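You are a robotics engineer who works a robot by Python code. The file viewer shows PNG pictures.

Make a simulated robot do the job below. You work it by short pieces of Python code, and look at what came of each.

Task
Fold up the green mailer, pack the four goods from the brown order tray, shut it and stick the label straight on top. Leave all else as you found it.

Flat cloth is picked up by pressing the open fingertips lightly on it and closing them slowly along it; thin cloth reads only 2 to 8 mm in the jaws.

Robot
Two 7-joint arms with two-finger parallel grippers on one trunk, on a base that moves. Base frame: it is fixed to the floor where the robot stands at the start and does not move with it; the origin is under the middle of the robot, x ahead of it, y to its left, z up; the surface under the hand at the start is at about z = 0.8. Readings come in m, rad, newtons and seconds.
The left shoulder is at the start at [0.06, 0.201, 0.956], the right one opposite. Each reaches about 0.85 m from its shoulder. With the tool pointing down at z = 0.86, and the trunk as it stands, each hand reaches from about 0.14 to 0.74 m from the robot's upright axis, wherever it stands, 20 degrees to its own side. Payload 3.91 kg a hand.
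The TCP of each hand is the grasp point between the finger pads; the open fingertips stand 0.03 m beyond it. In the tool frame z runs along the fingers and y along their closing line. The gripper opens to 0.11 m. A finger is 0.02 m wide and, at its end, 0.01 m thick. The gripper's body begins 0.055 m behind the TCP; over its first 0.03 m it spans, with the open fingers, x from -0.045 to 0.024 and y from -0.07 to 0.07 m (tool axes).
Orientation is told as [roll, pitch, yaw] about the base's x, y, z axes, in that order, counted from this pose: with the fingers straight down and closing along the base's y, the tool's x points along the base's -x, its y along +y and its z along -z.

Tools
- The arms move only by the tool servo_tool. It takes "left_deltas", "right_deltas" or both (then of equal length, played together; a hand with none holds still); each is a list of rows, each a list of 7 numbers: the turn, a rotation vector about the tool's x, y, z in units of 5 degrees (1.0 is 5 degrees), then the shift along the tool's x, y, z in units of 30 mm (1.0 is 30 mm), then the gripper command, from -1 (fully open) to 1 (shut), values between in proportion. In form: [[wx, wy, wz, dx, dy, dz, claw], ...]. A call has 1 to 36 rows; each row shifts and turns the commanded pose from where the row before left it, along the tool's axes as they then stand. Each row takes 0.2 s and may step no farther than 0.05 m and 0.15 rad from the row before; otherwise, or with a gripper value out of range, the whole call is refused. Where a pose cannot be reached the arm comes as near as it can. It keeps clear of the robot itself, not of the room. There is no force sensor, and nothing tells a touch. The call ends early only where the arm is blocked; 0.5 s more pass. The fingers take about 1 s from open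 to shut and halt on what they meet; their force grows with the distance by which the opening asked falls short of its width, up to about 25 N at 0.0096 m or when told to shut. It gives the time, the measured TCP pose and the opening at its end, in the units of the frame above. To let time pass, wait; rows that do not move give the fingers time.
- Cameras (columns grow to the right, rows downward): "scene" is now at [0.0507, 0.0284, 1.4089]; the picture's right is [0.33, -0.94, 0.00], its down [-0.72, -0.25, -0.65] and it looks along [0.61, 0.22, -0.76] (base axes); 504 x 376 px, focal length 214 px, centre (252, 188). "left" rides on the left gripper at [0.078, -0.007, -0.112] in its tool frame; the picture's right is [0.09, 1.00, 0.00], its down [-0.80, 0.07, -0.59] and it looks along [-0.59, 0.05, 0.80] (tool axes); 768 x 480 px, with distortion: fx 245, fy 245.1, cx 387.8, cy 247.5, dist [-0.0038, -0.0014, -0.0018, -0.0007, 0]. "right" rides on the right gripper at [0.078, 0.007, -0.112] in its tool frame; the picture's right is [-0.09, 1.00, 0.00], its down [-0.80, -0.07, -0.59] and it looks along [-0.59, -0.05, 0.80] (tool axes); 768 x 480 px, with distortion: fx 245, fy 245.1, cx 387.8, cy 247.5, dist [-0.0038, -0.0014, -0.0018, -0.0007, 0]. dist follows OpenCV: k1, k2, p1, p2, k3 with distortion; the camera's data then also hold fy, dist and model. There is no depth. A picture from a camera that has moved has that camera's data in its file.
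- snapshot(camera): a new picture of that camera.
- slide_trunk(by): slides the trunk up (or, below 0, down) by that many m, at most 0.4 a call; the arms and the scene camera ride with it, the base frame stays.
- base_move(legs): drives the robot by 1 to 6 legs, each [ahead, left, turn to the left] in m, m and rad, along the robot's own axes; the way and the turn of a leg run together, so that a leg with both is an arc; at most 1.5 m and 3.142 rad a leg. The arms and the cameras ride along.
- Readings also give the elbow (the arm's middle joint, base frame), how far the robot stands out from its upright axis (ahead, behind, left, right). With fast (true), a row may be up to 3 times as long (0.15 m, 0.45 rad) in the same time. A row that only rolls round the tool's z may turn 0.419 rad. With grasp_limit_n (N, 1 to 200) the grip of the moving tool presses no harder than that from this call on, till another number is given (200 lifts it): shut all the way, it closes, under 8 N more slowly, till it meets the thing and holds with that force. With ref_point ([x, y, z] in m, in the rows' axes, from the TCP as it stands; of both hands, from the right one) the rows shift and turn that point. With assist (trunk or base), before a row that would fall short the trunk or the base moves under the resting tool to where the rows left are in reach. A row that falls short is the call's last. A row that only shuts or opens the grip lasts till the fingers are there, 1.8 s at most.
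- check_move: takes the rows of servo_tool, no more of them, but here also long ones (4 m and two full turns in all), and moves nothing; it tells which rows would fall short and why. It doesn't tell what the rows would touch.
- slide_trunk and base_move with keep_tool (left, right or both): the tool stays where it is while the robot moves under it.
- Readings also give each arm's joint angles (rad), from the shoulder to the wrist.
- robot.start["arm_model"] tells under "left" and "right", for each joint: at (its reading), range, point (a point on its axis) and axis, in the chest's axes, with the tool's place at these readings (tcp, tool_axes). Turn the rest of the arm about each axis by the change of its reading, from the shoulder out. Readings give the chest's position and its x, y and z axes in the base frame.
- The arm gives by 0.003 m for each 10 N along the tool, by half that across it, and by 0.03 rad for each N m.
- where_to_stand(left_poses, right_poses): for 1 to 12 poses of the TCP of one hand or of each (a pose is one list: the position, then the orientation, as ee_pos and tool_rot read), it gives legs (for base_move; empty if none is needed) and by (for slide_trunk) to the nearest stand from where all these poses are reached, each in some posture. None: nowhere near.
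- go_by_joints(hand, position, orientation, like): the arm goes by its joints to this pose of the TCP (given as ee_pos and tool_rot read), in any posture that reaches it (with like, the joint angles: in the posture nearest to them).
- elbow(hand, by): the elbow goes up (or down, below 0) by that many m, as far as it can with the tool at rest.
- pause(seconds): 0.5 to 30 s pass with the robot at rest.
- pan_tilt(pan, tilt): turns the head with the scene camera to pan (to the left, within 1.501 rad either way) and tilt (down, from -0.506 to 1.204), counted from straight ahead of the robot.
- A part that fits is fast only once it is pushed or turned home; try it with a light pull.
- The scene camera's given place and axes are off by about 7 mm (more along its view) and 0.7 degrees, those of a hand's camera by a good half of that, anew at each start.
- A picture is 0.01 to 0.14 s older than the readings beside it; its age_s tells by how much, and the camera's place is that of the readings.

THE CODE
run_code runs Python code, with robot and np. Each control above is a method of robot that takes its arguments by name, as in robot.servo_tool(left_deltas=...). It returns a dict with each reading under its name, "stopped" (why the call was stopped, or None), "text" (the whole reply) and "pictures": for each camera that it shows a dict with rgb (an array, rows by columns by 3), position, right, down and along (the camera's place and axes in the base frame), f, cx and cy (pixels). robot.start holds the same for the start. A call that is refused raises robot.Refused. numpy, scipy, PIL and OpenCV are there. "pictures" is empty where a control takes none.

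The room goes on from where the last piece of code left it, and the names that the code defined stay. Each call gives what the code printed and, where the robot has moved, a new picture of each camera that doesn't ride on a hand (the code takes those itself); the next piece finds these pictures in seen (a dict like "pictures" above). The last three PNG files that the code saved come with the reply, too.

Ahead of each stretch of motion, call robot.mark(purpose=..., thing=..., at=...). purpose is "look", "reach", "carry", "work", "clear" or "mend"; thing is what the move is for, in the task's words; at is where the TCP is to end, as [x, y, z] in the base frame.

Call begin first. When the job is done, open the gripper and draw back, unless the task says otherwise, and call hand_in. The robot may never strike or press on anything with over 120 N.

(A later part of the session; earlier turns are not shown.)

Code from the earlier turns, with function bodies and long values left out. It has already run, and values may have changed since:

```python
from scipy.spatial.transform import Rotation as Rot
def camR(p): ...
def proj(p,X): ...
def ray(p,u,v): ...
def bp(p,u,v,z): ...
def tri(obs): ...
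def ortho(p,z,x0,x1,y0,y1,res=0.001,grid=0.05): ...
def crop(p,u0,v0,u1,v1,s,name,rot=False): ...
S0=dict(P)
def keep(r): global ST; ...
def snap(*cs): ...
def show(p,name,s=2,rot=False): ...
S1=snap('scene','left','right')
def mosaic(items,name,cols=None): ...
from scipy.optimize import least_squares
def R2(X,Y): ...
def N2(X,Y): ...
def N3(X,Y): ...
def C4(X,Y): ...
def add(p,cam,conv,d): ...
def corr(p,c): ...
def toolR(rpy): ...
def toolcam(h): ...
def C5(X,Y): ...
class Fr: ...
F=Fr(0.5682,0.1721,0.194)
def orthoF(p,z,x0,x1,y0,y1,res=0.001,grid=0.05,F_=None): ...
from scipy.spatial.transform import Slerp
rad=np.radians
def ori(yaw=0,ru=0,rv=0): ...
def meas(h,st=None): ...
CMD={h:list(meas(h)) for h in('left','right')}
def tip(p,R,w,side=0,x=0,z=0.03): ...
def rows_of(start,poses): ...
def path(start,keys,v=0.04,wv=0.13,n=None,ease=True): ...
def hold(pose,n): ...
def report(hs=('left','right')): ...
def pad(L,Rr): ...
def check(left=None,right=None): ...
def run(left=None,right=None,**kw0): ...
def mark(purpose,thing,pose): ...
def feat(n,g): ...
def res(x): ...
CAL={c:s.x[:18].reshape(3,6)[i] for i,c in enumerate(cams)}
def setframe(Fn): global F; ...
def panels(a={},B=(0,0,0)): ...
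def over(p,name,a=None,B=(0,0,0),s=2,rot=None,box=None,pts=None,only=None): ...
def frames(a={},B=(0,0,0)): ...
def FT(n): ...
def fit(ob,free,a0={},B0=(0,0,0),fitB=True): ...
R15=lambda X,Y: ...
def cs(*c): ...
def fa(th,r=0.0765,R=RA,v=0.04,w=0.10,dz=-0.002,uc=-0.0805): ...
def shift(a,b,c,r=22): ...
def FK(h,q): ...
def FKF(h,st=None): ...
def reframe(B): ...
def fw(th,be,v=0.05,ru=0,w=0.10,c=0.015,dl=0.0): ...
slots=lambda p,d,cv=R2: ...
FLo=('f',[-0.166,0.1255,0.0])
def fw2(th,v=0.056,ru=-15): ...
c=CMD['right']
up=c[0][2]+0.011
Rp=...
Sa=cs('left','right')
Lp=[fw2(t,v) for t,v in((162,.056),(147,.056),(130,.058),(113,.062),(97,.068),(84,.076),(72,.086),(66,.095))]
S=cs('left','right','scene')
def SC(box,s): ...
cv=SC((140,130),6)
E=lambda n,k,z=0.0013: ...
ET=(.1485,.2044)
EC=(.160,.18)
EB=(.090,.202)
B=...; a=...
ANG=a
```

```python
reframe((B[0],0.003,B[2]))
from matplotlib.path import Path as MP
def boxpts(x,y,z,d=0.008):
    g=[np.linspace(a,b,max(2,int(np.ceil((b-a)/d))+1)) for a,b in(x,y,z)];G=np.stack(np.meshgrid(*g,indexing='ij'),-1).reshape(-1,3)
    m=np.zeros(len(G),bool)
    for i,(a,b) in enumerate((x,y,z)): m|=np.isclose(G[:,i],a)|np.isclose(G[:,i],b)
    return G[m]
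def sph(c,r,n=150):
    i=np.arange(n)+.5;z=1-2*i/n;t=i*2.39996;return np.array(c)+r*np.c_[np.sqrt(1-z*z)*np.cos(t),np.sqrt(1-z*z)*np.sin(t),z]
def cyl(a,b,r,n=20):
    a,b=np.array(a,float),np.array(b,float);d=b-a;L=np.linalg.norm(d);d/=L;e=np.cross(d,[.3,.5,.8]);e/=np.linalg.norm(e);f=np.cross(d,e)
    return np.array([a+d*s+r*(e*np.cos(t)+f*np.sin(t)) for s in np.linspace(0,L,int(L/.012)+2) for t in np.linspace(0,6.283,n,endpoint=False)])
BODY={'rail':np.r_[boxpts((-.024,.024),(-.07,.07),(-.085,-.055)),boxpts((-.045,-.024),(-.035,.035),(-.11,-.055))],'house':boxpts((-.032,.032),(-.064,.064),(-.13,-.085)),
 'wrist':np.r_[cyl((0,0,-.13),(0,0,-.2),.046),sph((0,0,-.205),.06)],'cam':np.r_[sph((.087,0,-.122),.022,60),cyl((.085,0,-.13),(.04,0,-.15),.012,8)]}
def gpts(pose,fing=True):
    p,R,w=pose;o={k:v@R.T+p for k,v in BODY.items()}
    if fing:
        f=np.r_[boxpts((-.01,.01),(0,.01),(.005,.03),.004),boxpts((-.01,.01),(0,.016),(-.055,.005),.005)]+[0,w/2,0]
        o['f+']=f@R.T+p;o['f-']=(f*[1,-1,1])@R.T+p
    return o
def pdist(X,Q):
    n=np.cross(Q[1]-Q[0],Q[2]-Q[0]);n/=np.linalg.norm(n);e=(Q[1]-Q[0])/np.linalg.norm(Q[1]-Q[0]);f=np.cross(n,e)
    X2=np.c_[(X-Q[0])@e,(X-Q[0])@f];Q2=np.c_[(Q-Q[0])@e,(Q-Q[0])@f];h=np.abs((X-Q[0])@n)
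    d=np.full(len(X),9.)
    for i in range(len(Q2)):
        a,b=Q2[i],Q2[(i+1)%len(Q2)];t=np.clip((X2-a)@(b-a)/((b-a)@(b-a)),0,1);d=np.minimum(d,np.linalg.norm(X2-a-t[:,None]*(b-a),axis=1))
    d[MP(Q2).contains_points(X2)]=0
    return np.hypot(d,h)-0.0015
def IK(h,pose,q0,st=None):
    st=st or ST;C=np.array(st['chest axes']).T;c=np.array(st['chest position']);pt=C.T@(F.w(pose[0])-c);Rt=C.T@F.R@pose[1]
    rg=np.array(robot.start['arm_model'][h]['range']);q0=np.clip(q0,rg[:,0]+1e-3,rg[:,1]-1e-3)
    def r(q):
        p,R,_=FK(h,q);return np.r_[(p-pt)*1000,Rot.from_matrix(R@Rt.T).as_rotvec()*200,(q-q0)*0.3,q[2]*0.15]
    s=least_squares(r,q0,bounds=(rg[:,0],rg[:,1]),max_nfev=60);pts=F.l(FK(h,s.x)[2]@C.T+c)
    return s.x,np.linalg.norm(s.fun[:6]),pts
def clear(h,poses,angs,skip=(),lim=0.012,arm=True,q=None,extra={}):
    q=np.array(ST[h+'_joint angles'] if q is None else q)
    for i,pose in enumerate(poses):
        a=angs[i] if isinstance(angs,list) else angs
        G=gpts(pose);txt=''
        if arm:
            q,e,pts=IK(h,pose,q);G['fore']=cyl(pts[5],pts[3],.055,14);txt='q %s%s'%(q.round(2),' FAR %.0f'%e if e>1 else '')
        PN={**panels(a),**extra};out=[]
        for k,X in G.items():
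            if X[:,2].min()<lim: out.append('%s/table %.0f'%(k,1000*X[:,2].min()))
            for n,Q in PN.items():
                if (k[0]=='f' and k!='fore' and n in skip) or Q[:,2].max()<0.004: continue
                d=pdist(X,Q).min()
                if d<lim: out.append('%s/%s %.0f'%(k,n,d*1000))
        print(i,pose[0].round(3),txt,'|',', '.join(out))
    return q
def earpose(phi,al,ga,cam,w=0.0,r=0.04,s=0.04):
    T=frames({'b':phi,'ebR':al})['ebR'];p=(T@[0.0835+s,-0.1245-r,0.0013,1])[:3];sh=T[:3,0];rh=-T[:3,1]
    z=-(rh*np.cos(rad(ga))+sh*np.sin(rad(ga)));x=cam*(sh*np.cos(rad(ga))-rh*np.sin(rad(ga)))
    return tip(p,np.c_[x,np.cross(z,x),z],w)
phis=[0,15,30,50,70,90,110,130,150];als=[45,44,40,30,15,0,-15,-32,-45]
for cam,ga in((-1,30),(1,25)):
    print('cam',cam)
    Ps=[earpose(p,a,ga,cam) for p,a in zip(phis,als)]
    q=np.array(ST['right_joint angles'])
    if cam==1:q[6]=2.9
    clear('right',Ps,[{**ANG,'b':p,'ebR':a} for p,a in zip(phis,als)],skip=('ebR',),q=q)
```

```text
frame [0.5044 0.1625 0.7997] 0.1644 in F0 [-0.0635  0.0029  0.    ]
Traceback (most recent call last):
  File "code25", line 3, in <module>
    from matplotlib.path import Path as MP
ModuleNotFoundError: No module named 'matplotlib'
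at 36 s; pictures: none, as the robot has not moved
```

```python
def boxpts(x,y,z,d=0.008):
    g=[np.linspace(a,b,max(2,int(np.ceil((b-a)/d))+1)) for a,b in(x,y,z)];G=np.stack(np.meshgrid(*g,indexing='ij'),-1).reshape(-1,3)
    m=np.zeros(len(G),bool)
    for i,(a,b) in enumerate((x,y,z)): m|=np.isclose(G[:,i],a)|np.isclose(G[:,i],b)
    return G[m]
def sph(c,r,n=150):
    i=np.arange(n)+.5;z=1-2*i/n;t=i*2.39996;return np.array(c)+r*np.c_[np.sqrt(1-z*z)*np.cos(t),np.sqrt(1-z*z)*np.sin(t),z]
def cyl(a,b,r,n=20):
    a,b=np.array(a,float),np.array(b,float);d=b-a;L=np.linalg.norm(d);d/=L;e=np.cross(d,[.3,.5,.8]);e/=np.linalg.norm(e);f=np.cross(d,e)
    return np.array([a+d*s+r*(e*np.cos(t)+f*np.sin(t)) for s in np.linspace(0,L,int(L/.012)+2) for t in np.linspace(0,6.283,n,endpoint=False)])
BODY={'rail':np.r_[boxpts((-.024,.024),(-.07,.07),(-.085,-.055)),boxpts((-.045,-.024),(-.035,.035),(-.11,-.055))],'house':boxpts((-.032,.032),(-.064,.064),(-.13,-.085)),
 'wrist':np.r_[cyl((0,0,-.13),(0,0,-.2),.046),sph((0,0,-.205),.06)],'cam':np.r_[sph((.087,0,-.122),.022,60),cyl((.085,0,-.13),(.04,0,-.15),.012,8)]}
def gpts(pose,fing=True):
    p,R,w=pose;o={k:v@R.T+p for k,v in BODY.items()}
    if fing:
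        f=np.r_[boxpts((-.01,.01),(0,.01),(.005,.03),.004),boxpts((-.01,.01),(0,.016),(-.055,.005),.005)]+[0,w/2,0]
        o['f+']=f@R.T+p;o['f-']=(f*[1,-1,1])@R.T+p
    return o
def pdist(X,Q):
    n=np.cross(Q[1]-Q[0],Q[2]-Q[0]);n/=np.linalg.norm(n);e=(Q[1]-Q[0])/np.linalg.norm(Q[1]-Q[0]);f=np.cross(n,e)
    X2=np.c_[(X-Q[0])@e,(X-Q[0])@f];Q2=np.c_[(Q-Q[0])@e,(Q-Q[0])@f];h=np.abs((X-Q[0])@n)
    d=np.full(len(X),9.);ins=np.ones(len(X),bool)
    for i in range(len(Q2)):
        a,b=Q2[i],Q2[(i+1)%len(Q2)];t=np.clip((X2-a)@(b-a)/((b-a)@(b-a)),0,1);d=np.minimum(d,np.linalg.norm(X2-a-t[:,None]*(b-a),axis=1))
        ins&=((b-a)[0]*(X2-a)[:,1]-(b-a)[1]*(X2-a)[:,0])>=0
    d[ins]=0
    return np.hypot(d,h)-0.0015
def IK(h,pose,q0,st=None):
    st=st or ST;C=np.array(st['chest axes']).T;c=np.array(st['chest position']);pt=C.T@(F.w(pose[0])-c);Rt=C.T@F.R@pose[1]
    rg=np.array(robot.start['arm_model'][h]['range']);q0=np.clip(q0,rg[:,0]+1e-3,rg[:,1]-1e-3)
    def r(q):
        p,R,_=FK(h,q);return np.r_[(p-pt)*1000,Rot.from_matrix(R@Rt.T).as_rotvec()*200,(q-q0)*0.3,q[2]*0.15]
    s=least_squares(r,q0,bounds=(rg[:,0],rg[:,1]),max_nfev=60);pts=F.l(FK(h,s.x)[2]@C.T+c)
    return s.x,np.linalg.norm(s.fun[:6]),pts
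def clear(h,poses,angs,skip=(),lim=0.012,arm=True,q=None,extra={}):
    q=np.array(ST[h+'_joint angles'] if q is None else q)
    for i,pose in enumerate(poses):
        a=angs[i] if isinstance(angs,list) else angs
        G=gpts(pose);txt=''
        if arm:
            q,e,pts=IK(h,pose,q);G['fore']=cyl(pts[5],pts[3],.055,14);txt='q %s%s'%(q.round(2),' FAR %.0f'%e if e>1 else '')
        PN={**panels(a),**extra};out=[]
        for k,X in G.items():
            if X[:,2].min()<lim: out.append('%s/table %.0f'%(k,1000*X[:,2].min()))
            for n,Q in PN.items():
                if (k in('f+','f-') and n in skip) or Q[:,2].max()<0.004: continue
                d=pdist(X,Q).min()
                if d<lim: out.append('%s/%s %.0f'%(k,n,d*1000))
        print(i,pose[0].round(3),txt,'|',', '.join(out))
    return q
def earpose(phi,al,ga,cam,w=0.0,r=0.04,s=0.04):
    T=frames({'b':phi,'ebR':al})['ebR'];p=(T@[0.0835+s,-0.1245-r,0.0013,1])[:3];sh=T[:3,0];rh=-T[:3,1]
    z=-(rh*np.cos(rad(ga))+sh*np.sin(rad(ga)));x=cam*(sh*np.cos(rad(ga))-rh*np.sin(rad(ga)))
    return tip(p,np.c_[x,np.cross(z,x),z],w)
np.set_printoptions(suppress=True,linewidth=170)
phis=[0,15,30,50,70,90,110,130,150];als=[45,44,40,30,15,0,-15,-32,-45]
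for cam,ga in((-1,30),(1,25)):
    print('cam',cam)
    Ps=[earpose(p,a,ga,cam) for p,a in zip(phis,als)]
    q=np.array(ST['right_joint angles'])
    if cam==1:q[6]=2.9
    clear('right',Ps,[{**ANG,'b':p,'ebR':a} for p,a in zip(phis,als)],skip=('ebR',),q=q)
```

```text
cam -1
0 [ 0.138 -0.171  0.048] q [ 0.24  1.18  0.32  0.68  0.08  1.85 -0.12] | 
1 [ 0.125 -0.172  0.06 ] q [ 0.28  0.96  0.32  1.03  0.08  1.53 -0.3 ] | 
2 [ 0.11  -0.175  0.066] q [ 0.36  0.8   0.35  1.29  0.13  1.26 -0.54] | 
3 [ 0.094 -0.182  0.065] q [ 0.53  0.72  0.45  1.51  0.24  1.03 -0.99] | 
4 [ 0.086 -0.188  0.059] q [ 0.68  0.77  0.57  1.54  0.3   1.02 -1.5 ] | 
5 [ 0.084 -0.19   0.056] q [ 0.72  0.82  0.62  1.51  0.27  1.08 -1.93] | 
6 [ 0.081 -0.188  0.059] q [ 0.7   0.82  0.64  1.5   0.2   1.1  -2.29] | 
7 [ 0.075 -0.18   0.066] q [ 0.64  0.73  0.63  1.56  0.08  1.04 -2.58] | 
8 [ 0.059 -0.171  0.069] q [ 0.61  0.57  0.63  1.77 -0.01  0.77 -2.81] | 
cam 1
0 [ 0.136 -0.172  0.049] q [0.21 1.09 0.17 0.83 0.21 1.71 2.95] | 
1 [ 0.122 -0.173  0.06 ] q [0.24 0.88 0.19 1.14 0.21 1.41 2.76] | 
2 [ 0.108 -0.176  0.065] q [0.32 0.75 0.23 1.38 0.27 1.17 2.49] | 
3 [ 0.092 -0.183  0.063] q [0.51 0.69 0.36 1.57 0.41 0.98 2.  ] | 
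4 [ 0.085 -0.189  0.057] q [0.66 0.76 0.47 1.57 0.47 1.03 1.49] | 
5 [ 0.084 -0.192  0.054] q [0.69 0.83 0.52 1.5  0.42 1.14 1.09] | 
6 [ 0.082 -0.189  0.057] q [0.65 0.84 0.53 1.45 0.32 1.19 0.75] | 
7 [ 0.077 -0.181  0.065] q [0.57 0.76 0.52 1.48 0.18 1.15 0.47] | 
8 [ 0.062 -0.172  0.069] q [0.52 0.6  0.51 1.69 0.09 0.89 0.24] |
at 36 s; pictures: none, as the robot has not moved
```

```python
G0p=earpose(0,45,30,-1);RG=G0p[1];print(RG.round(2))
low=-1 if RG[2,1]>0 else 1
Rpre=tip([0.128,-0.232,0.018],RG,0.06,low)
c=CMD['right']
Rp=path(c,[(c[0]+[0.004,-0.008,0.03],c[1],0.09),(np.array([0.09,-0.16,0.10]),Slerp([0,1],Rot.from_matrix([c[1],RG]))(0.6).as_matrix(),0.07),Rpre],v=0.035)
RP=ori(-90,-10,-5)
Lg=(np.array([-0.0908,-0.032,0.072]),RP,0.03)
Lp=hold(CMD['left'],2)+path(CMD['left'],[(np.array([-0.084,0.06,0.085]),ori(-90,-13,-5),0.07),Lg],n=len(Rp)-2)
clear('right',Rp[::2]+Rp[-1:],ANG,lim=.008);clear('left',Lp[::2]+Lp[-1:],ANG,lim=.008)
print([round(min(np.linalg.norm(a[:,None]-b[None],axis=2).min() for a in [np.vstack(list(gpts(l).values()))[::3]] for b in [np.vstack(list(gpts(r).values()))[::3]]),3) for l,r in zip(Lp,Rp)])
check(Lp,Rp)
```

```text
[[-0.87  0.   -0.5 ]
 [-0.35  0.71  0.61]
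 [ 0.35  0.71 -0.61]]
0 [ 0.038 -0.059  0.049] q [-0.41  0.71 -0.01  1.63 -0.38  0.98  0.66] | 
1 [ 0.05  -0.084  0.077] q [-0.25  0.66  0.06  1.55 -0.24  1.09  0.43] | 
2 [ 0.073 -0.131  0.096] q [-0.03  0.69  0.13  1.37 -0.07  1.31  0.13] | 
3 [ 0.101 -0.177  0.097] q [ 0.14  0.83  0.16  1.1   0.06  1.58 -0.08] | 
4 [ 0.131 -0.215  0.072] q [ 0.24  1.06  0.17  0.75  0.13  1.86 -0.19] | 
5 [ 0.143 -0.229  0.058] q [ 0.26  1.2   0.17  0.53  0.17  2.   -0.22] | f-/table 7
0 [-0.073  0.1    0.089] q [-0.06  0.24  0.24  2.12 -0.23  0.76 -1.13] | 
1 [-0.077  0.088  0.088] q [-0.13  0.25  0.22  2.13 -0.25  0.75 -1.07] | 
2 [-0.085  0.054  0.084] q [-0.27  0.3   0.2   2.14 -0.31  0.72 -0.91] | 
3 [-0.089  0.015  0.079] q [-0.42  0.38  0.17  2.1  -0.36  0.71 -0.75] | 
4 [-0.091 -0.019  0.074] q [-0.53  0.46  0.15  2.05 -0.38  0.71 -0.64] | 
5 [-0.091 -0.032  0.072] q [-0.58  0.49  0.13  2.03 -0.38  0.71 -0.61] | 
[np.float64(0.082), np.float64(0.096), np.float64(0.112), np.float64(0.134), np.float64(0.154), np.float64(0.168), np.float64(0.179), np.float64(0.191), np.float64(0.205), np.float64(0.218)]
10 rows every row is in reach
at 36 s; pictures: scene
```

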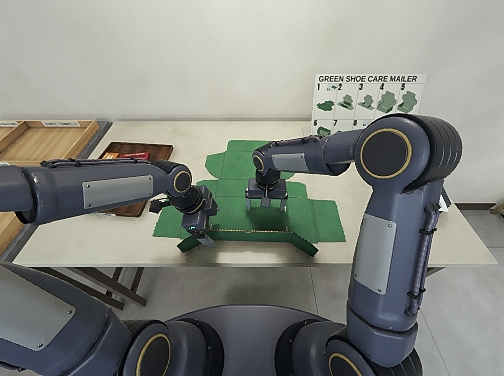

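```python
p=corr(S1['scene'],CAL['scene']);p0=corr(S0['scene'],CAL['scene'])
bl=F.l(bp(p,*N3(923,459),0.803));tl=F.l(tri([(p,*N3(948,222)),(p0,*N3(1011,204))])[0]);tr=F.l(tri([(p,*N3(1282,222)),(p0,*N3(1358,222))])[0]);print(bl,tl,tr)
assert bl[0]>0.31
mark('reach','back ear of the green mailer',Rpre)
Lp2=Lp+[(Lg[0],RP,0.0)]
run(Lp2,Rp)
def rollpose(pose,deg,vp=0.128):
    R=Rot.from_euler('x',rad(deg)).as_matrix();c=np.array([0,vp,0.0]);return (R@(pose[0]-c)+c,R@pose[1],pose[2])
Lhold=tuple(CMD['left'])
Lp=[rollpose(Lhold,-d) for d in(0,1.5,4,6,7)]
mark('work','green mailer',Lp[-1])
run(Lp)
S=cs('left','right','scene')
def overX(p,name,PN,**k):
    global panels
    old=panels;panels=lambda *a,**kk:PN
    try: over(p,name,{},**k)
    finally: panels=old
def rolled(a,deg,vp=0.128):
    R=Rot.from_euler('x',rad(deg)).as_matrix();c=np.array([0,vp,0.0]);return {n:(Q-c)@R.T+c for n,Q in panels(a).items()}
PN=rolled({**ANG,'f':85,'sL':7},-7)
overX(S['right'],'right.png',PN);overX(S['scene'],'scene.png',PN,s=6,box=(140,120,380,280))
```

```text
[ 0.32732502 -0.23695189  0.0033    ] [ 0.4507366  -0.2292042   0.27268268] [ 0.48175217 -0.65053556  0.26818599]
t 39.9
left tcp [-0.0911 -0.0316  0.072 ] err mm [-0.3  0.4  0. ] rot err [-0.03 -0.32  0.14] w 0.0028/0.0000 q [-0.476, 0.489, 0.264, 2.044, -0.48, 0.73, -0.515]
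right tcp [ 0.1435 -0.2305  0.0563] err mm [ 0.5 -1.3 -1.3] rot err [ 0.28  0.15 -0.06] w 0.0595/0.0600 q [0.279, 1.183, 0.223, 0.562, 0.126, 1.984, -0.211]
t 41.4
left tcp [-0.0904 -0.0232  0.0928] err mm [ 0.4 -1.2  1.8] rot err [ 1.13 -0.21  0.03] w 0.0028/0.0000 q [-0.356, 0.401, 0.33, 2.072, -0.37, 0.696, -0.654]
right tcp [ 0.1434 -0.2306  0.0561] err mm [ 0.4 -1.4 -1.5] rot err [ 0.4   0.02 -0.02] w 0.0595/0.0600 q [0.279, 1.183, 0.223, 0.56, 0.126, 1.986, -0.211]
left cam tcp err [ 1.9 -0.8  1.6]
right cam tcp err [-2.2 -0.7 -2.7]
at 41 s; pictures: scene, right.png, scene.png
```

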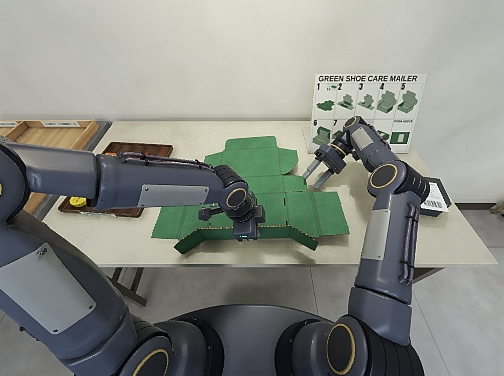

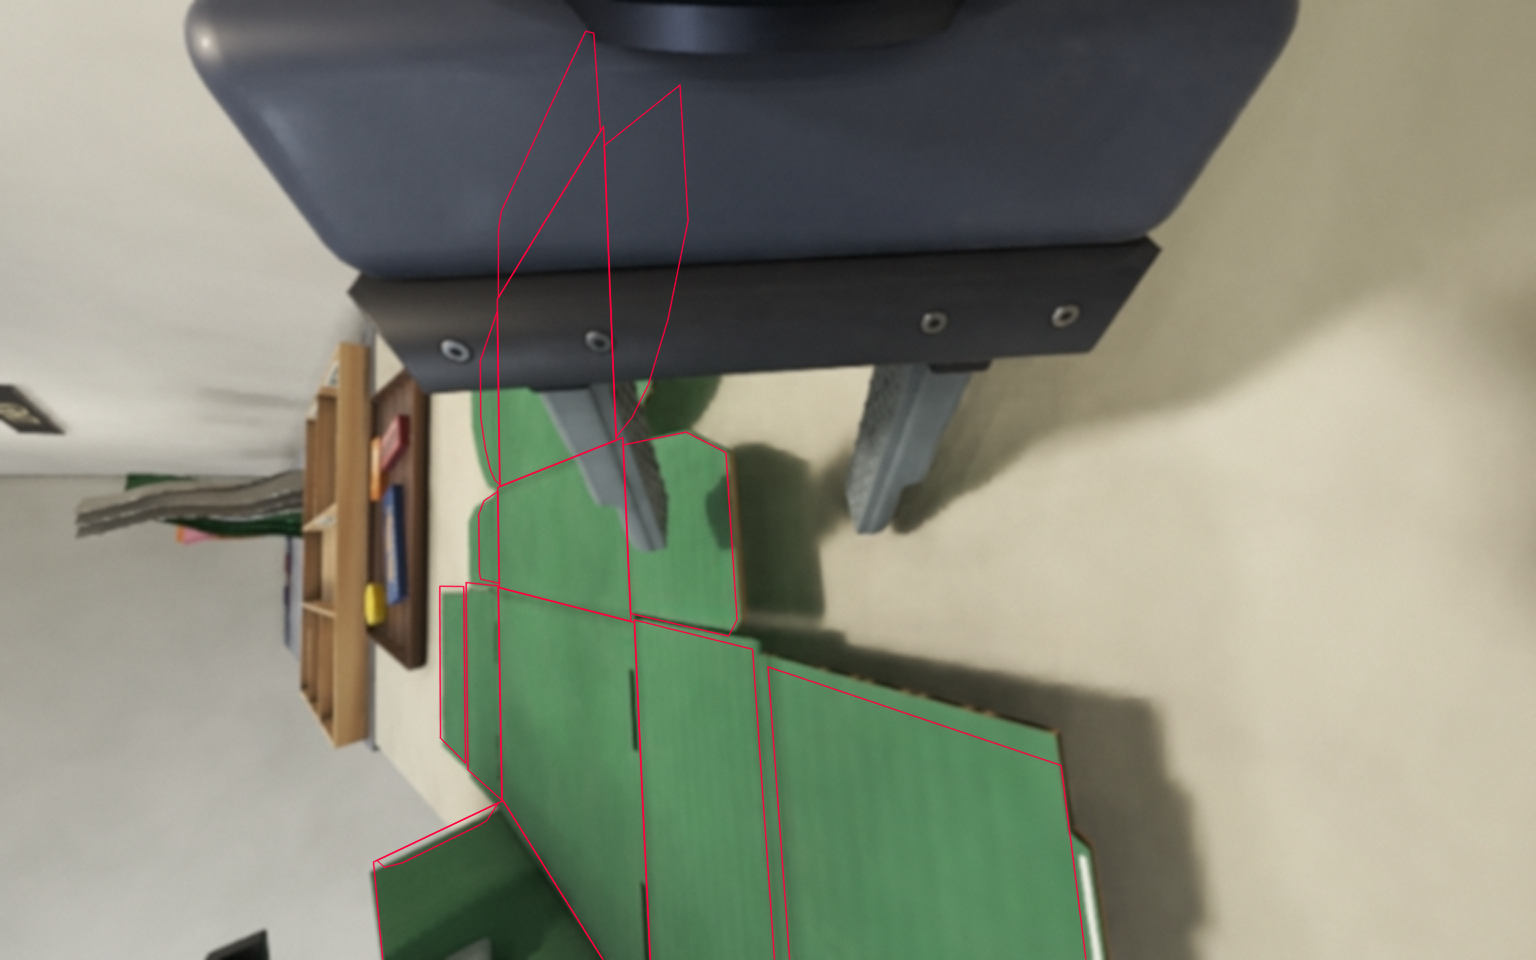

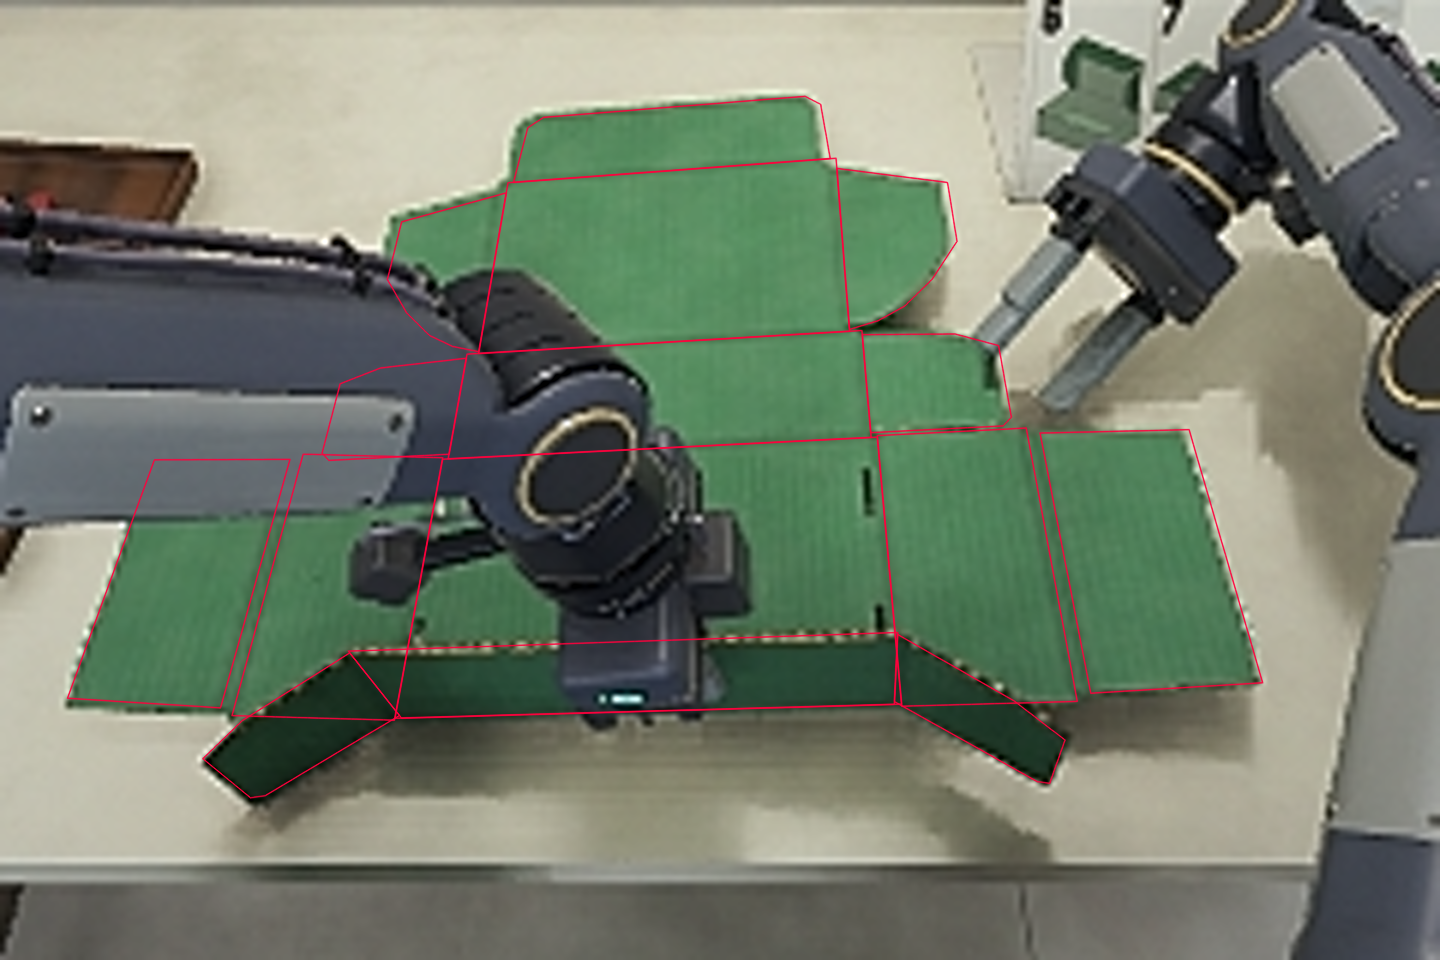

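```python
du=np.array([0.002,0,0])
Rins=tip([0.1255,-0.183,0.017],RG,0.06,low)
Rp=path(CMD['right'],[Rins],v=0.02)
Lp=hold(CMD['left'],len(Rp))+[rollpose(Lhold,-d) for d in(5.5,3,1,0,0)]
Rp+=hold(Rins,3)+path(Rins,[(G0p[0]+du+[0,-0.004,0.001],RG,0.04)],n=3)+[(G0p[0]+du,RG,0.025),(G0p[0]+du,RG,0.0)]
mark('reach','back ear of the green mailer',Rp[-1])
run(Lp,Rp)
S=cs('left','right','scene')
a={**ANG,'ebR':45,'f':85}
over(S['right'],'right.png',a);over(S['scene'],'scene.png',a,s=6,box=(140,120,380,280))
```

```text
t 44.4
left tcp [-0.091  -0.0319  0.0732] err mm [-0.2  0.1  1.2] rot err [-0.26 -0.16  0.45] w 0.0028/0.0000 q [-0.475, 0.492, 0.265, 2.039, -0.475, 0.73, -0.513]
right tcp [ 0.1419 -0.171   0.051 ] err mm [1.4 0.1 3. ] rot err [ 0.79 -0.5   0.26] w 0.0023/0.0000 q [0.215, 1.164, 0.241, 0.693, 0.152, 1.85, -0.162]
left cam tcp err [-0.5  0.6 -1.5]
right cam tcp err [-0.7 -1.6 -0.6]
at 44 s; pictures: scene, right.png, scene.png
```

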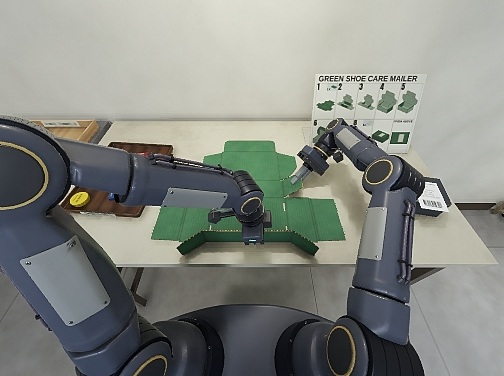

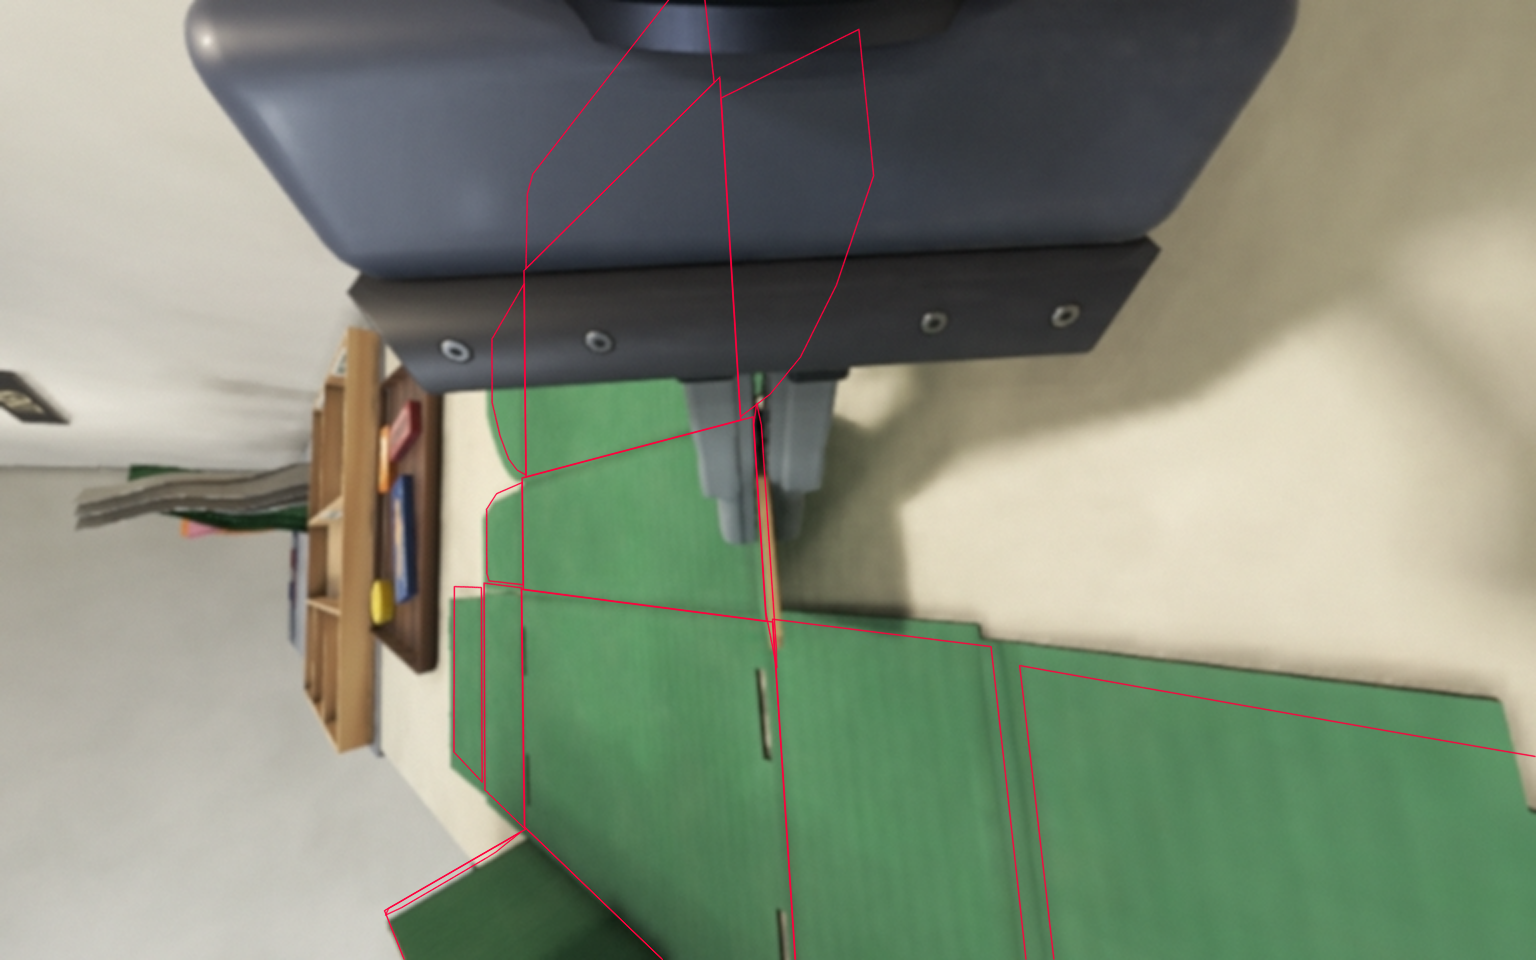

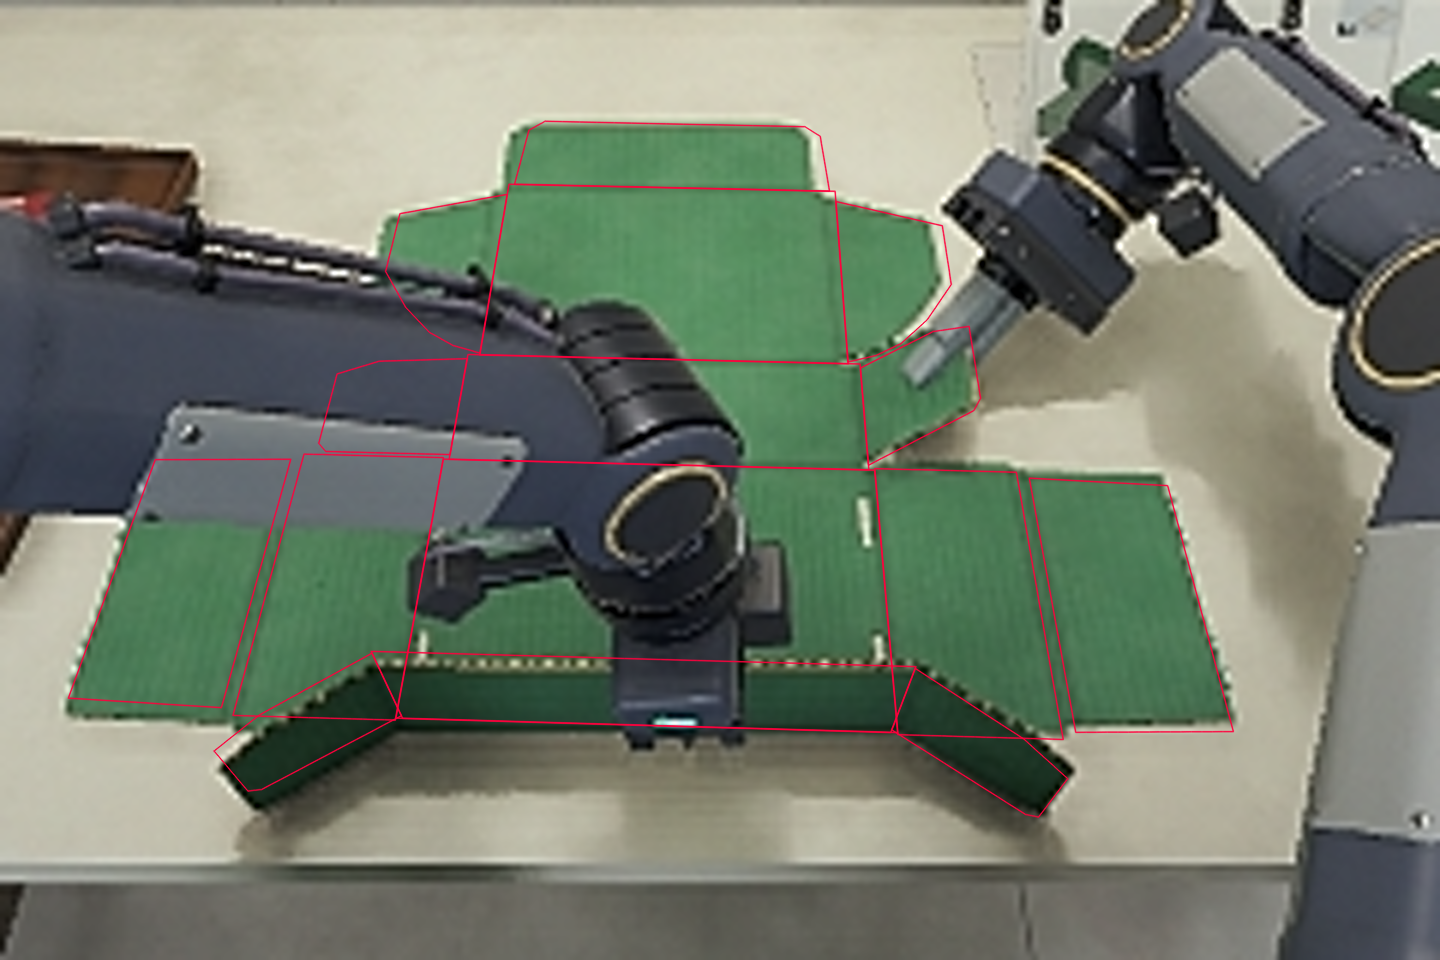

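```python
cv=SC((140,120),6)
a,B=fit([(S['scene'],'iLF',cv(66,715)),(S['scene'],'iRF',cv(1233,721)),(S['scene'],'iRB',cv(1161,476)),(S['scene'],'sRB0',cv(866,545)),(S['scene'],'sRB1',cv(864,498))]+slots(S['right'],dict(sRB0=(766,759),sRB1=(761,669),sRF1=(783,909),iRB=(1499,700))),[])
reframe(B)
T=frames({'ebR':45})['ebR'];p,R,w=CMD['right']
print('grip in ear frame',(T[:3,:3].T@(p-T[:3,3])).round(4),(T[:3,:3].T@R).round(3))
Grel=(T[:3,:3].T@(p-T[:3,3]),T[:3,:3].T@R)
def egp(phi,al,w=0.0):
    T=frames({'b':phi,'ebR':al})['ebR'];return (T[:3,:3]@Grel[0]+T[:3,3],T[:3,:3]@Grel[1],w)
RH=ori(-90,-12,0);Lh=tip([0,0.252,-0.001],RH,0.10)
c=CMD['left']
Lp=[(c[0],c[1],0.03)]+path((c[0],c[1],0.03),[(c[0]+[0.002,0.012,0.045],c[1],0.04),(np.array([-0.05,0.15,0.135]),RH,0.07),(Lh[0]+[0,0,0.03],RH,0.10)],v=0.04)+path((Lh[0]+[0,0,0.03],RH,0.10),[Lh],v=0.015)
clear('left',Lp,{**ANG,'ebR':45},lim=.008)
alf=lambda ph:np.interp(ph,[0,20,40,70,90,110,130,148],[45,44,36,16,0,-16,-34,-50])
clear('left',[Lh]*5,[{**ANG,'b':p,'ebL':min(0,(130-p)*2.4)} for p in(80,100,120,135,150)],lim=.02)
phs=[0,30,60,90,120,135,150]
clear('right',[egp(p,alf(p)) for p in phs],[{**ANG,'b':p,'ebR':alf(p)} for p in phs],skip=('ebR',),lim=.02)
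Rp=path(CMD['right'],[egp(p,alf(p)) for p in range(5,151,5)],wv=0.125);check(None,Rp)
```

```text
{} B [-0.0013  0.0009  2.0273] res [-0.4  0.5  0.1 -1.3 -0.4 -0.8  0.2 -0.2 -0.5 -0.7  1.1 -0.3  2.6  0.1  3.  -1.3 -1.2  0.6]
frame [0.503  0.1631 0.7997] 0.1998 in F0 [-0.0648  0.0038  0.    ]
grip in ear frame [ 0.1356 -0.1946 -0.0028] [[-0.878  0.025 -0.478]
 [-0.478 -0.     0.878]
 [ 0.022  1.     0.012]]
0 [-0.091 -0.03   0.072] q [-0.49  0.5   0.24  2.03 -0.46  0.73 -0.54] | 
1 [-0.09  -0.026  0.098] q [-0.5   0.44  0.24  2.01 -0.4   0.8  -0.59] | 
2 [-0.089 -0.017  0.117] q [-0.5   0.39  0.23  1.99 -0.36  0.86 -0.65] | 
3 [-0.085  0.     0.123] q [-0.47  0.34  0.2   1.99 -0.31  0.89 -0.72] | 
4 [-0.079  0.03   0.128] q [-0.42  0.29  0.17  2.   -0.27  0.91 -0.84] | 
5 [-0.071  0.069  0.132] q [-0.34  0.23  0.12  2.01 -0.22  0.95 -0.99] | 
6 [-0.061  0.111  0.134] q [-0.25  0.19  0.07  1.99 -0.19  1.   -1.15] | 
7 [-0.051  0.147  0.135] q [-0.18  0.18  0.02  1.95 -0.16  1.04 -1.28] | 
8 [-0.041  0.176  0.13 ] q [-0.11  0.18 -0.01  1.93 -0.16  1.05 -1.38] | 
9 [-0.03   0.202  0.115] q [-0.04  0.22 -0.04  1.9  -0.15  1.03 -1.47] | 
10 [-0.019  0.225  0.096] q [ 0.02  0.26 -0.05  1.88 -0.15  0.99 -1.55] | 
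11 [-0.009  0.243  0.076] q [ 0.08  0.32 -0.06  1.86 -0.15  0.95 -1.62] | 
12 [-0.     0.258  0.058] q [ 0.13  0.37 -0.06  1.83 -0.14  0.92 -1.67] | 
13 [0.    0.258 0.049] q [ 0.14  0.38 -0.06  1.84 -0.15  0.9  -1.67] | 
14 [0.    0.258 0.037] q [ 0.16  0.41 -0.05  1.85 -0.15  0.86 -1.67] | f+/table 6, f-/table 6
15 [0.    0.258 0.028] q [ 0.17  0.43 -0.05  1.86 -0.16  0.84 -1.68] | f+/table -3, f-/table -3
0 [0.    0.258 0.028] q [ 0.34  0.43  0.17  1.86 -0.28  0.85 -1.57] | f+/table -3, f-/table -3
1 [0.    0.258 0.028] q [ 0.33  0.43  0.15  1.86 -0.27  0.85 -1.58] | f+/table -3, f-/table -3
2 [0.    0.258 0.028] q [ 0.32  0.43  0.13  1.86 -0.26  0.85 -1.59] | f+/table -3, f-/table -3
3 [0.    0.258 0.028] q [ 0.31  0.43  0.12  1.86 -0.25  0.85 -1.59] | f+/table -3, f-/table -3
4 [0.    0.258 0.028] q [ 0.3   0.43  0.11  1.86 -0.24  0.85 -1.6 ] | f+/table -3, f-/table -3
0 [ 0.136 -0.177  0.048] q [ 0.2   1.18  0.21  0.67  0.17  1.86 -0.16] | f-/table 19
1 [ 0.108 -0.181  0.064] q [ 0.32  0.81  0.28  1.27  0.19  1.28 -0.59] | 
2 [ 0.089 -0.191  0.058] q [ 0.58  0.77  0.47  1.5   0.32  1.06 -1.29] | 
3 [ 0.088 -0.195  0.053] q [ 0.69  0.87  0.6   1.43  0.27  1.15 -1.92] | cam/table 14
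4 [ 0.086 -0.186  0.063] q [ 0.62  0.84  0.63  1.4   0.1   1.2  -2.41] | 
5 [ 0.08  -0.177  0.071] q [ 0.54  0.74  0.6   1.48  0.01  1.1  -2.61] | 
6 [ 0.066 -0.166  0.076] q [ 0.48  0.6   0.56  1.66 -0.08  0.89 -2.75] | 
30 rows every row is in reach
at 44 s; pictures: scene
```

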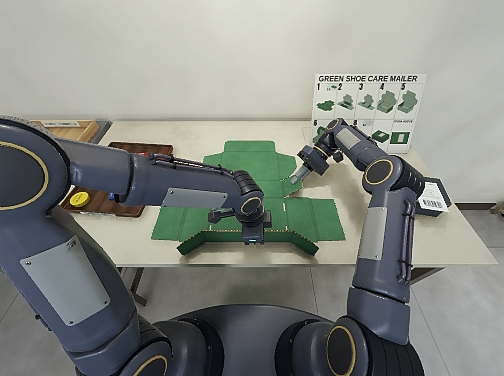

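```python
reframe((0,-0.003,0))
T=frames({'ebR':45})['ebR'];p,R,w=CMD['right'];G1=(T[:3,:3].T@(p-T[:3,3]),T[:3,:3].T@R);print(G1[0].round(4))
Grel=(np.r_[G1[0][:2],0.0006],earpose(0,0,30,-1)[1].copy());Grel=(Grel[0],Slerp([0,1],Rot.from_matrix([G1[1],Grel[1]]))(0.3).as_matrix())
c=CMD['left'];Lh=tip([0,0.254,-0.001],RH,0.10)
Lp=[(c[0],c[1],0.03)]+path((c[0],c[1],0.03),[(c[0]+[0.002,0.012,0.045],c[1],0.04),(np.array([-0.05,0.15,0.135]),RH,0.07),(Lh[0]+[0,-0.002,0.025],RH,0.10)],v=0.04)+path((Lh[0]+[0,-0.002,0.025],RH,0.10),[Lh],v=0.015)
mark('reach','green mailer',Lh);run(Lp)
Rp=path(CMD['right'],[egp(p,alf(p)) for p in range(5,71,5)],wv=0.13)
mark('work','back wall of the green mailer',Rp[-1]);run(None,Rp)
S=cs('left','right','scene')
a={**ANG,'b':70,'ebR':alf(70)}
over(S['right'],'right.png',a,s=1.5);over(S['left'],'left.png',a,s=1.5);over(S['scene'],'scene.png',a,s=5,box=(120,60,380,280))
```

```text
frame [0.5036 0.1602 0.7997] 0.1998 in F0 [-0.0648  0.0008  0.    ]
[ 0.1356 -0.1924 -0.0007]
t 48.6
left tcp [-0.0013  0.2617  0.0352] err mm [-1.3  1.4  6.9] rot err [ 0.03 -0.   -0.11] w 0.0998/0.1000 q [0.262, 0.407, 0.075, 1.861, -0.22, 0.859, -1.614]
right tcp [ 0.1371 -0.1736  0.0511] err mm [1.4 0.3 3.1] rot err [ 0.91 -0.6   0.17] w 0.0026/0.0000 q [0.215, 1.166, 0.241, 0.689, 0.152, 1.85, -0.164]
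t 51.5
left tcp [-0.0013  0.2618  0.0352] err mm [-1.3  1.5  6.9] rot err [-0.03 -0.06 -0.39] w 0.0998/0.1000 q [0.26, 0.407, 0.075, 1.857, -0.223, 0.864, -1.618]
right tcp [ 0.0839 -0.1926  0.0577] err mm [-0.5 -2.6  1.2] rot err [ 0.63  0.61 -0.2 ] w 0.0024/0.0000 q [0.745, 0.82, 0.677, 1.518, 0.211, 1.042, -1.431]
left cam tcp err [1.2 1.1 3.8]
right cam tcp err [-2.  -2.1 -0.7]
at 52 s; pictures: scene, right.png, left.png, scene.png
```

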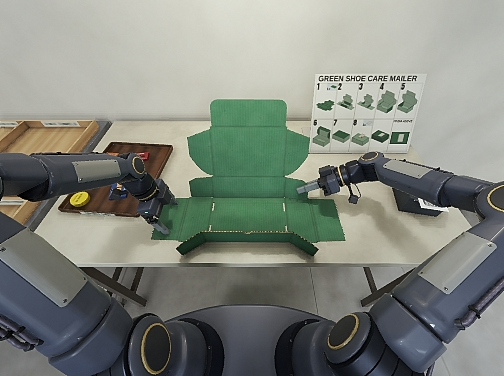

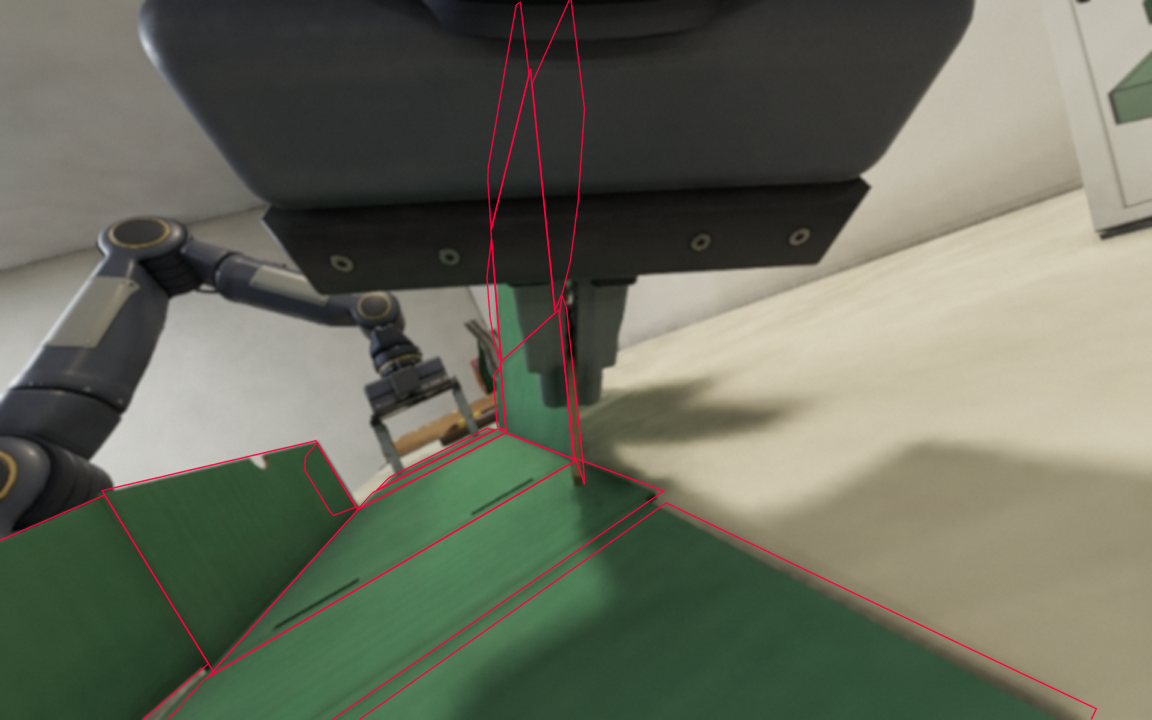

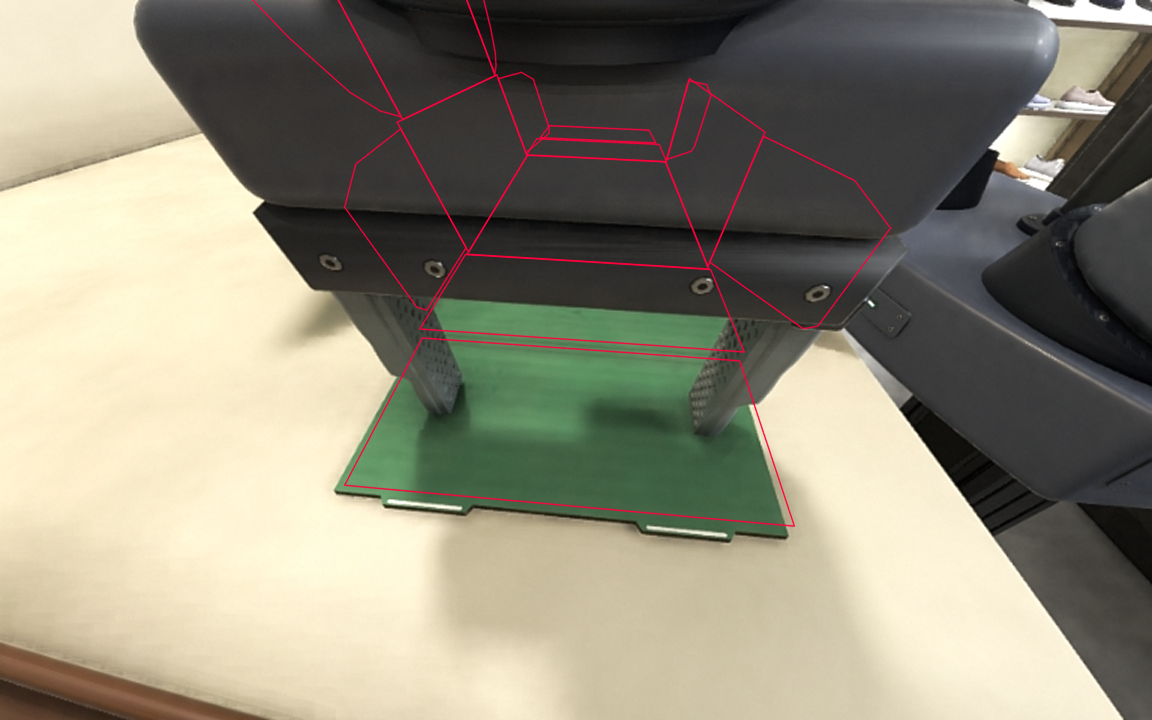

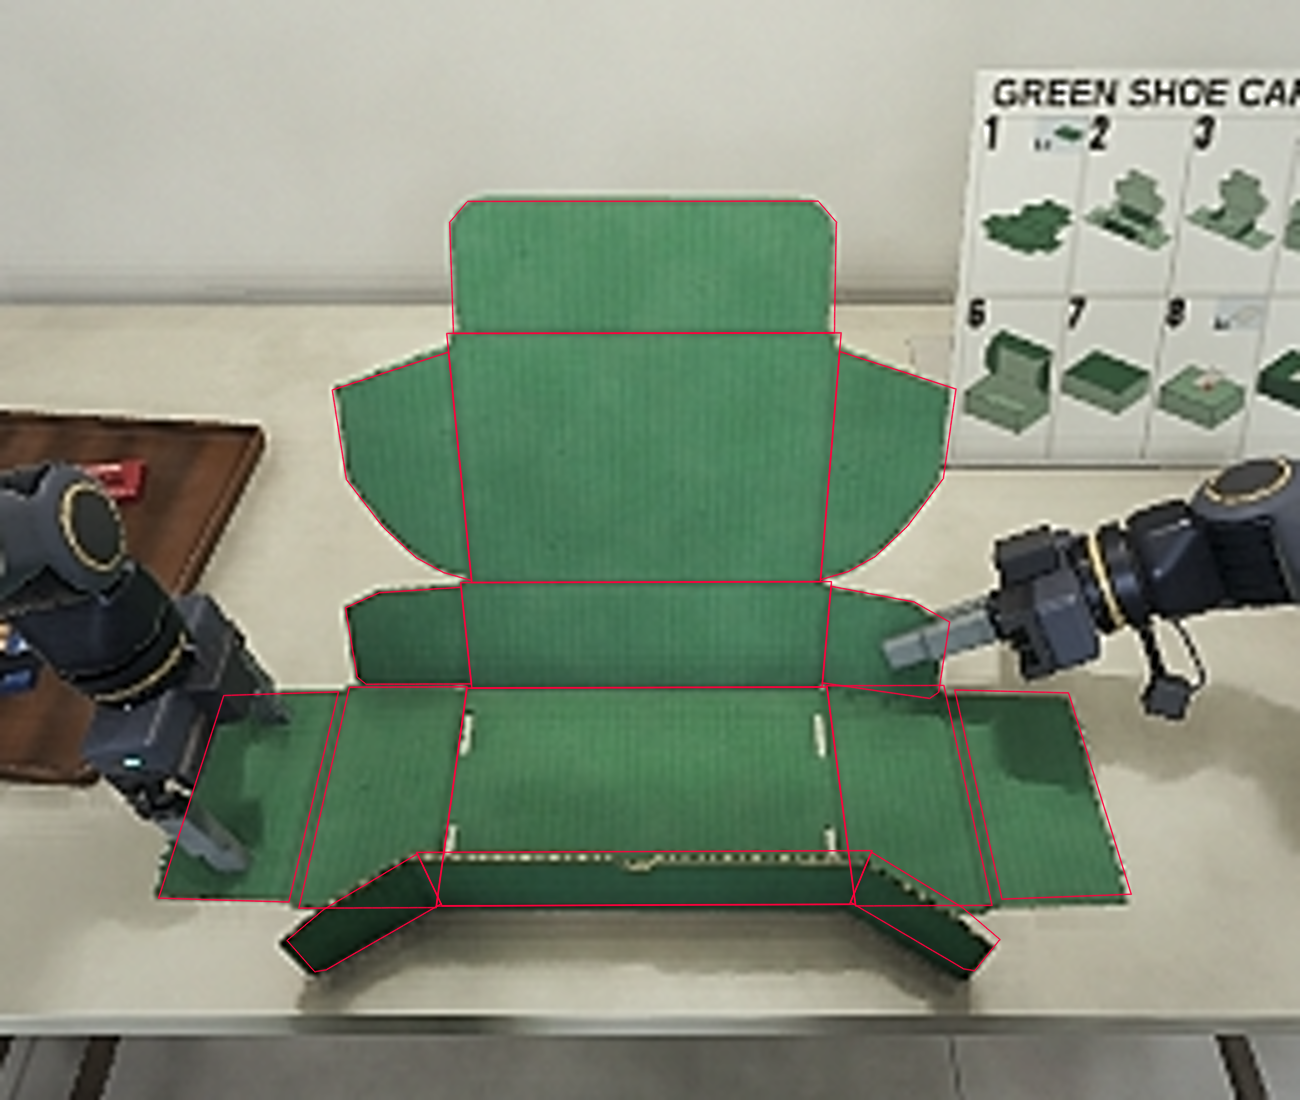

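```python
SHEET=S['scene']
Rp=path(CMD['right'],[egp(p,alf(p)) for p in list(range(75,146,5))+[148]],wv=0.13)
mark('work','back wall of the green mailer',Rp[-1]);run(None,Rp)
S=cs('left','right','scene')
a={**ANG,'b':148,'ebR':alf(148),'ebL':-30}
over(S['right'],'right.png',a,s=1.5);over(S['scene'],'scene.png',a,s=5,box=(120,130,380,330))
```

```text
t 55.4
left tcp [-0.0013  0.2616  0.0352] err mm [-1.3  1.3  6.9] rot err [ 0.2  -0.   -0.63] w 0.0998/0.1000 q [0.26, 0.405, 0.075, 1.857, -0.225, 0.864, -1.62]
right tcp [ 0.0677 -0.1701  0.0734] err mm [ 0.6 -2.5 -0. ] rot err [ 0.33  0.65 -0.3 ] w 0.0032/0.0000 q [0.717, 0.74, 0.935, 1.634, -0.396, 0.988, -2.501]
left cam tcp err [1.7 1.6 4.9]
right cam tcp err [ 0.6 -3.4 -0.5]
at 56 s; pictures: scene, right.png, scene.png
```

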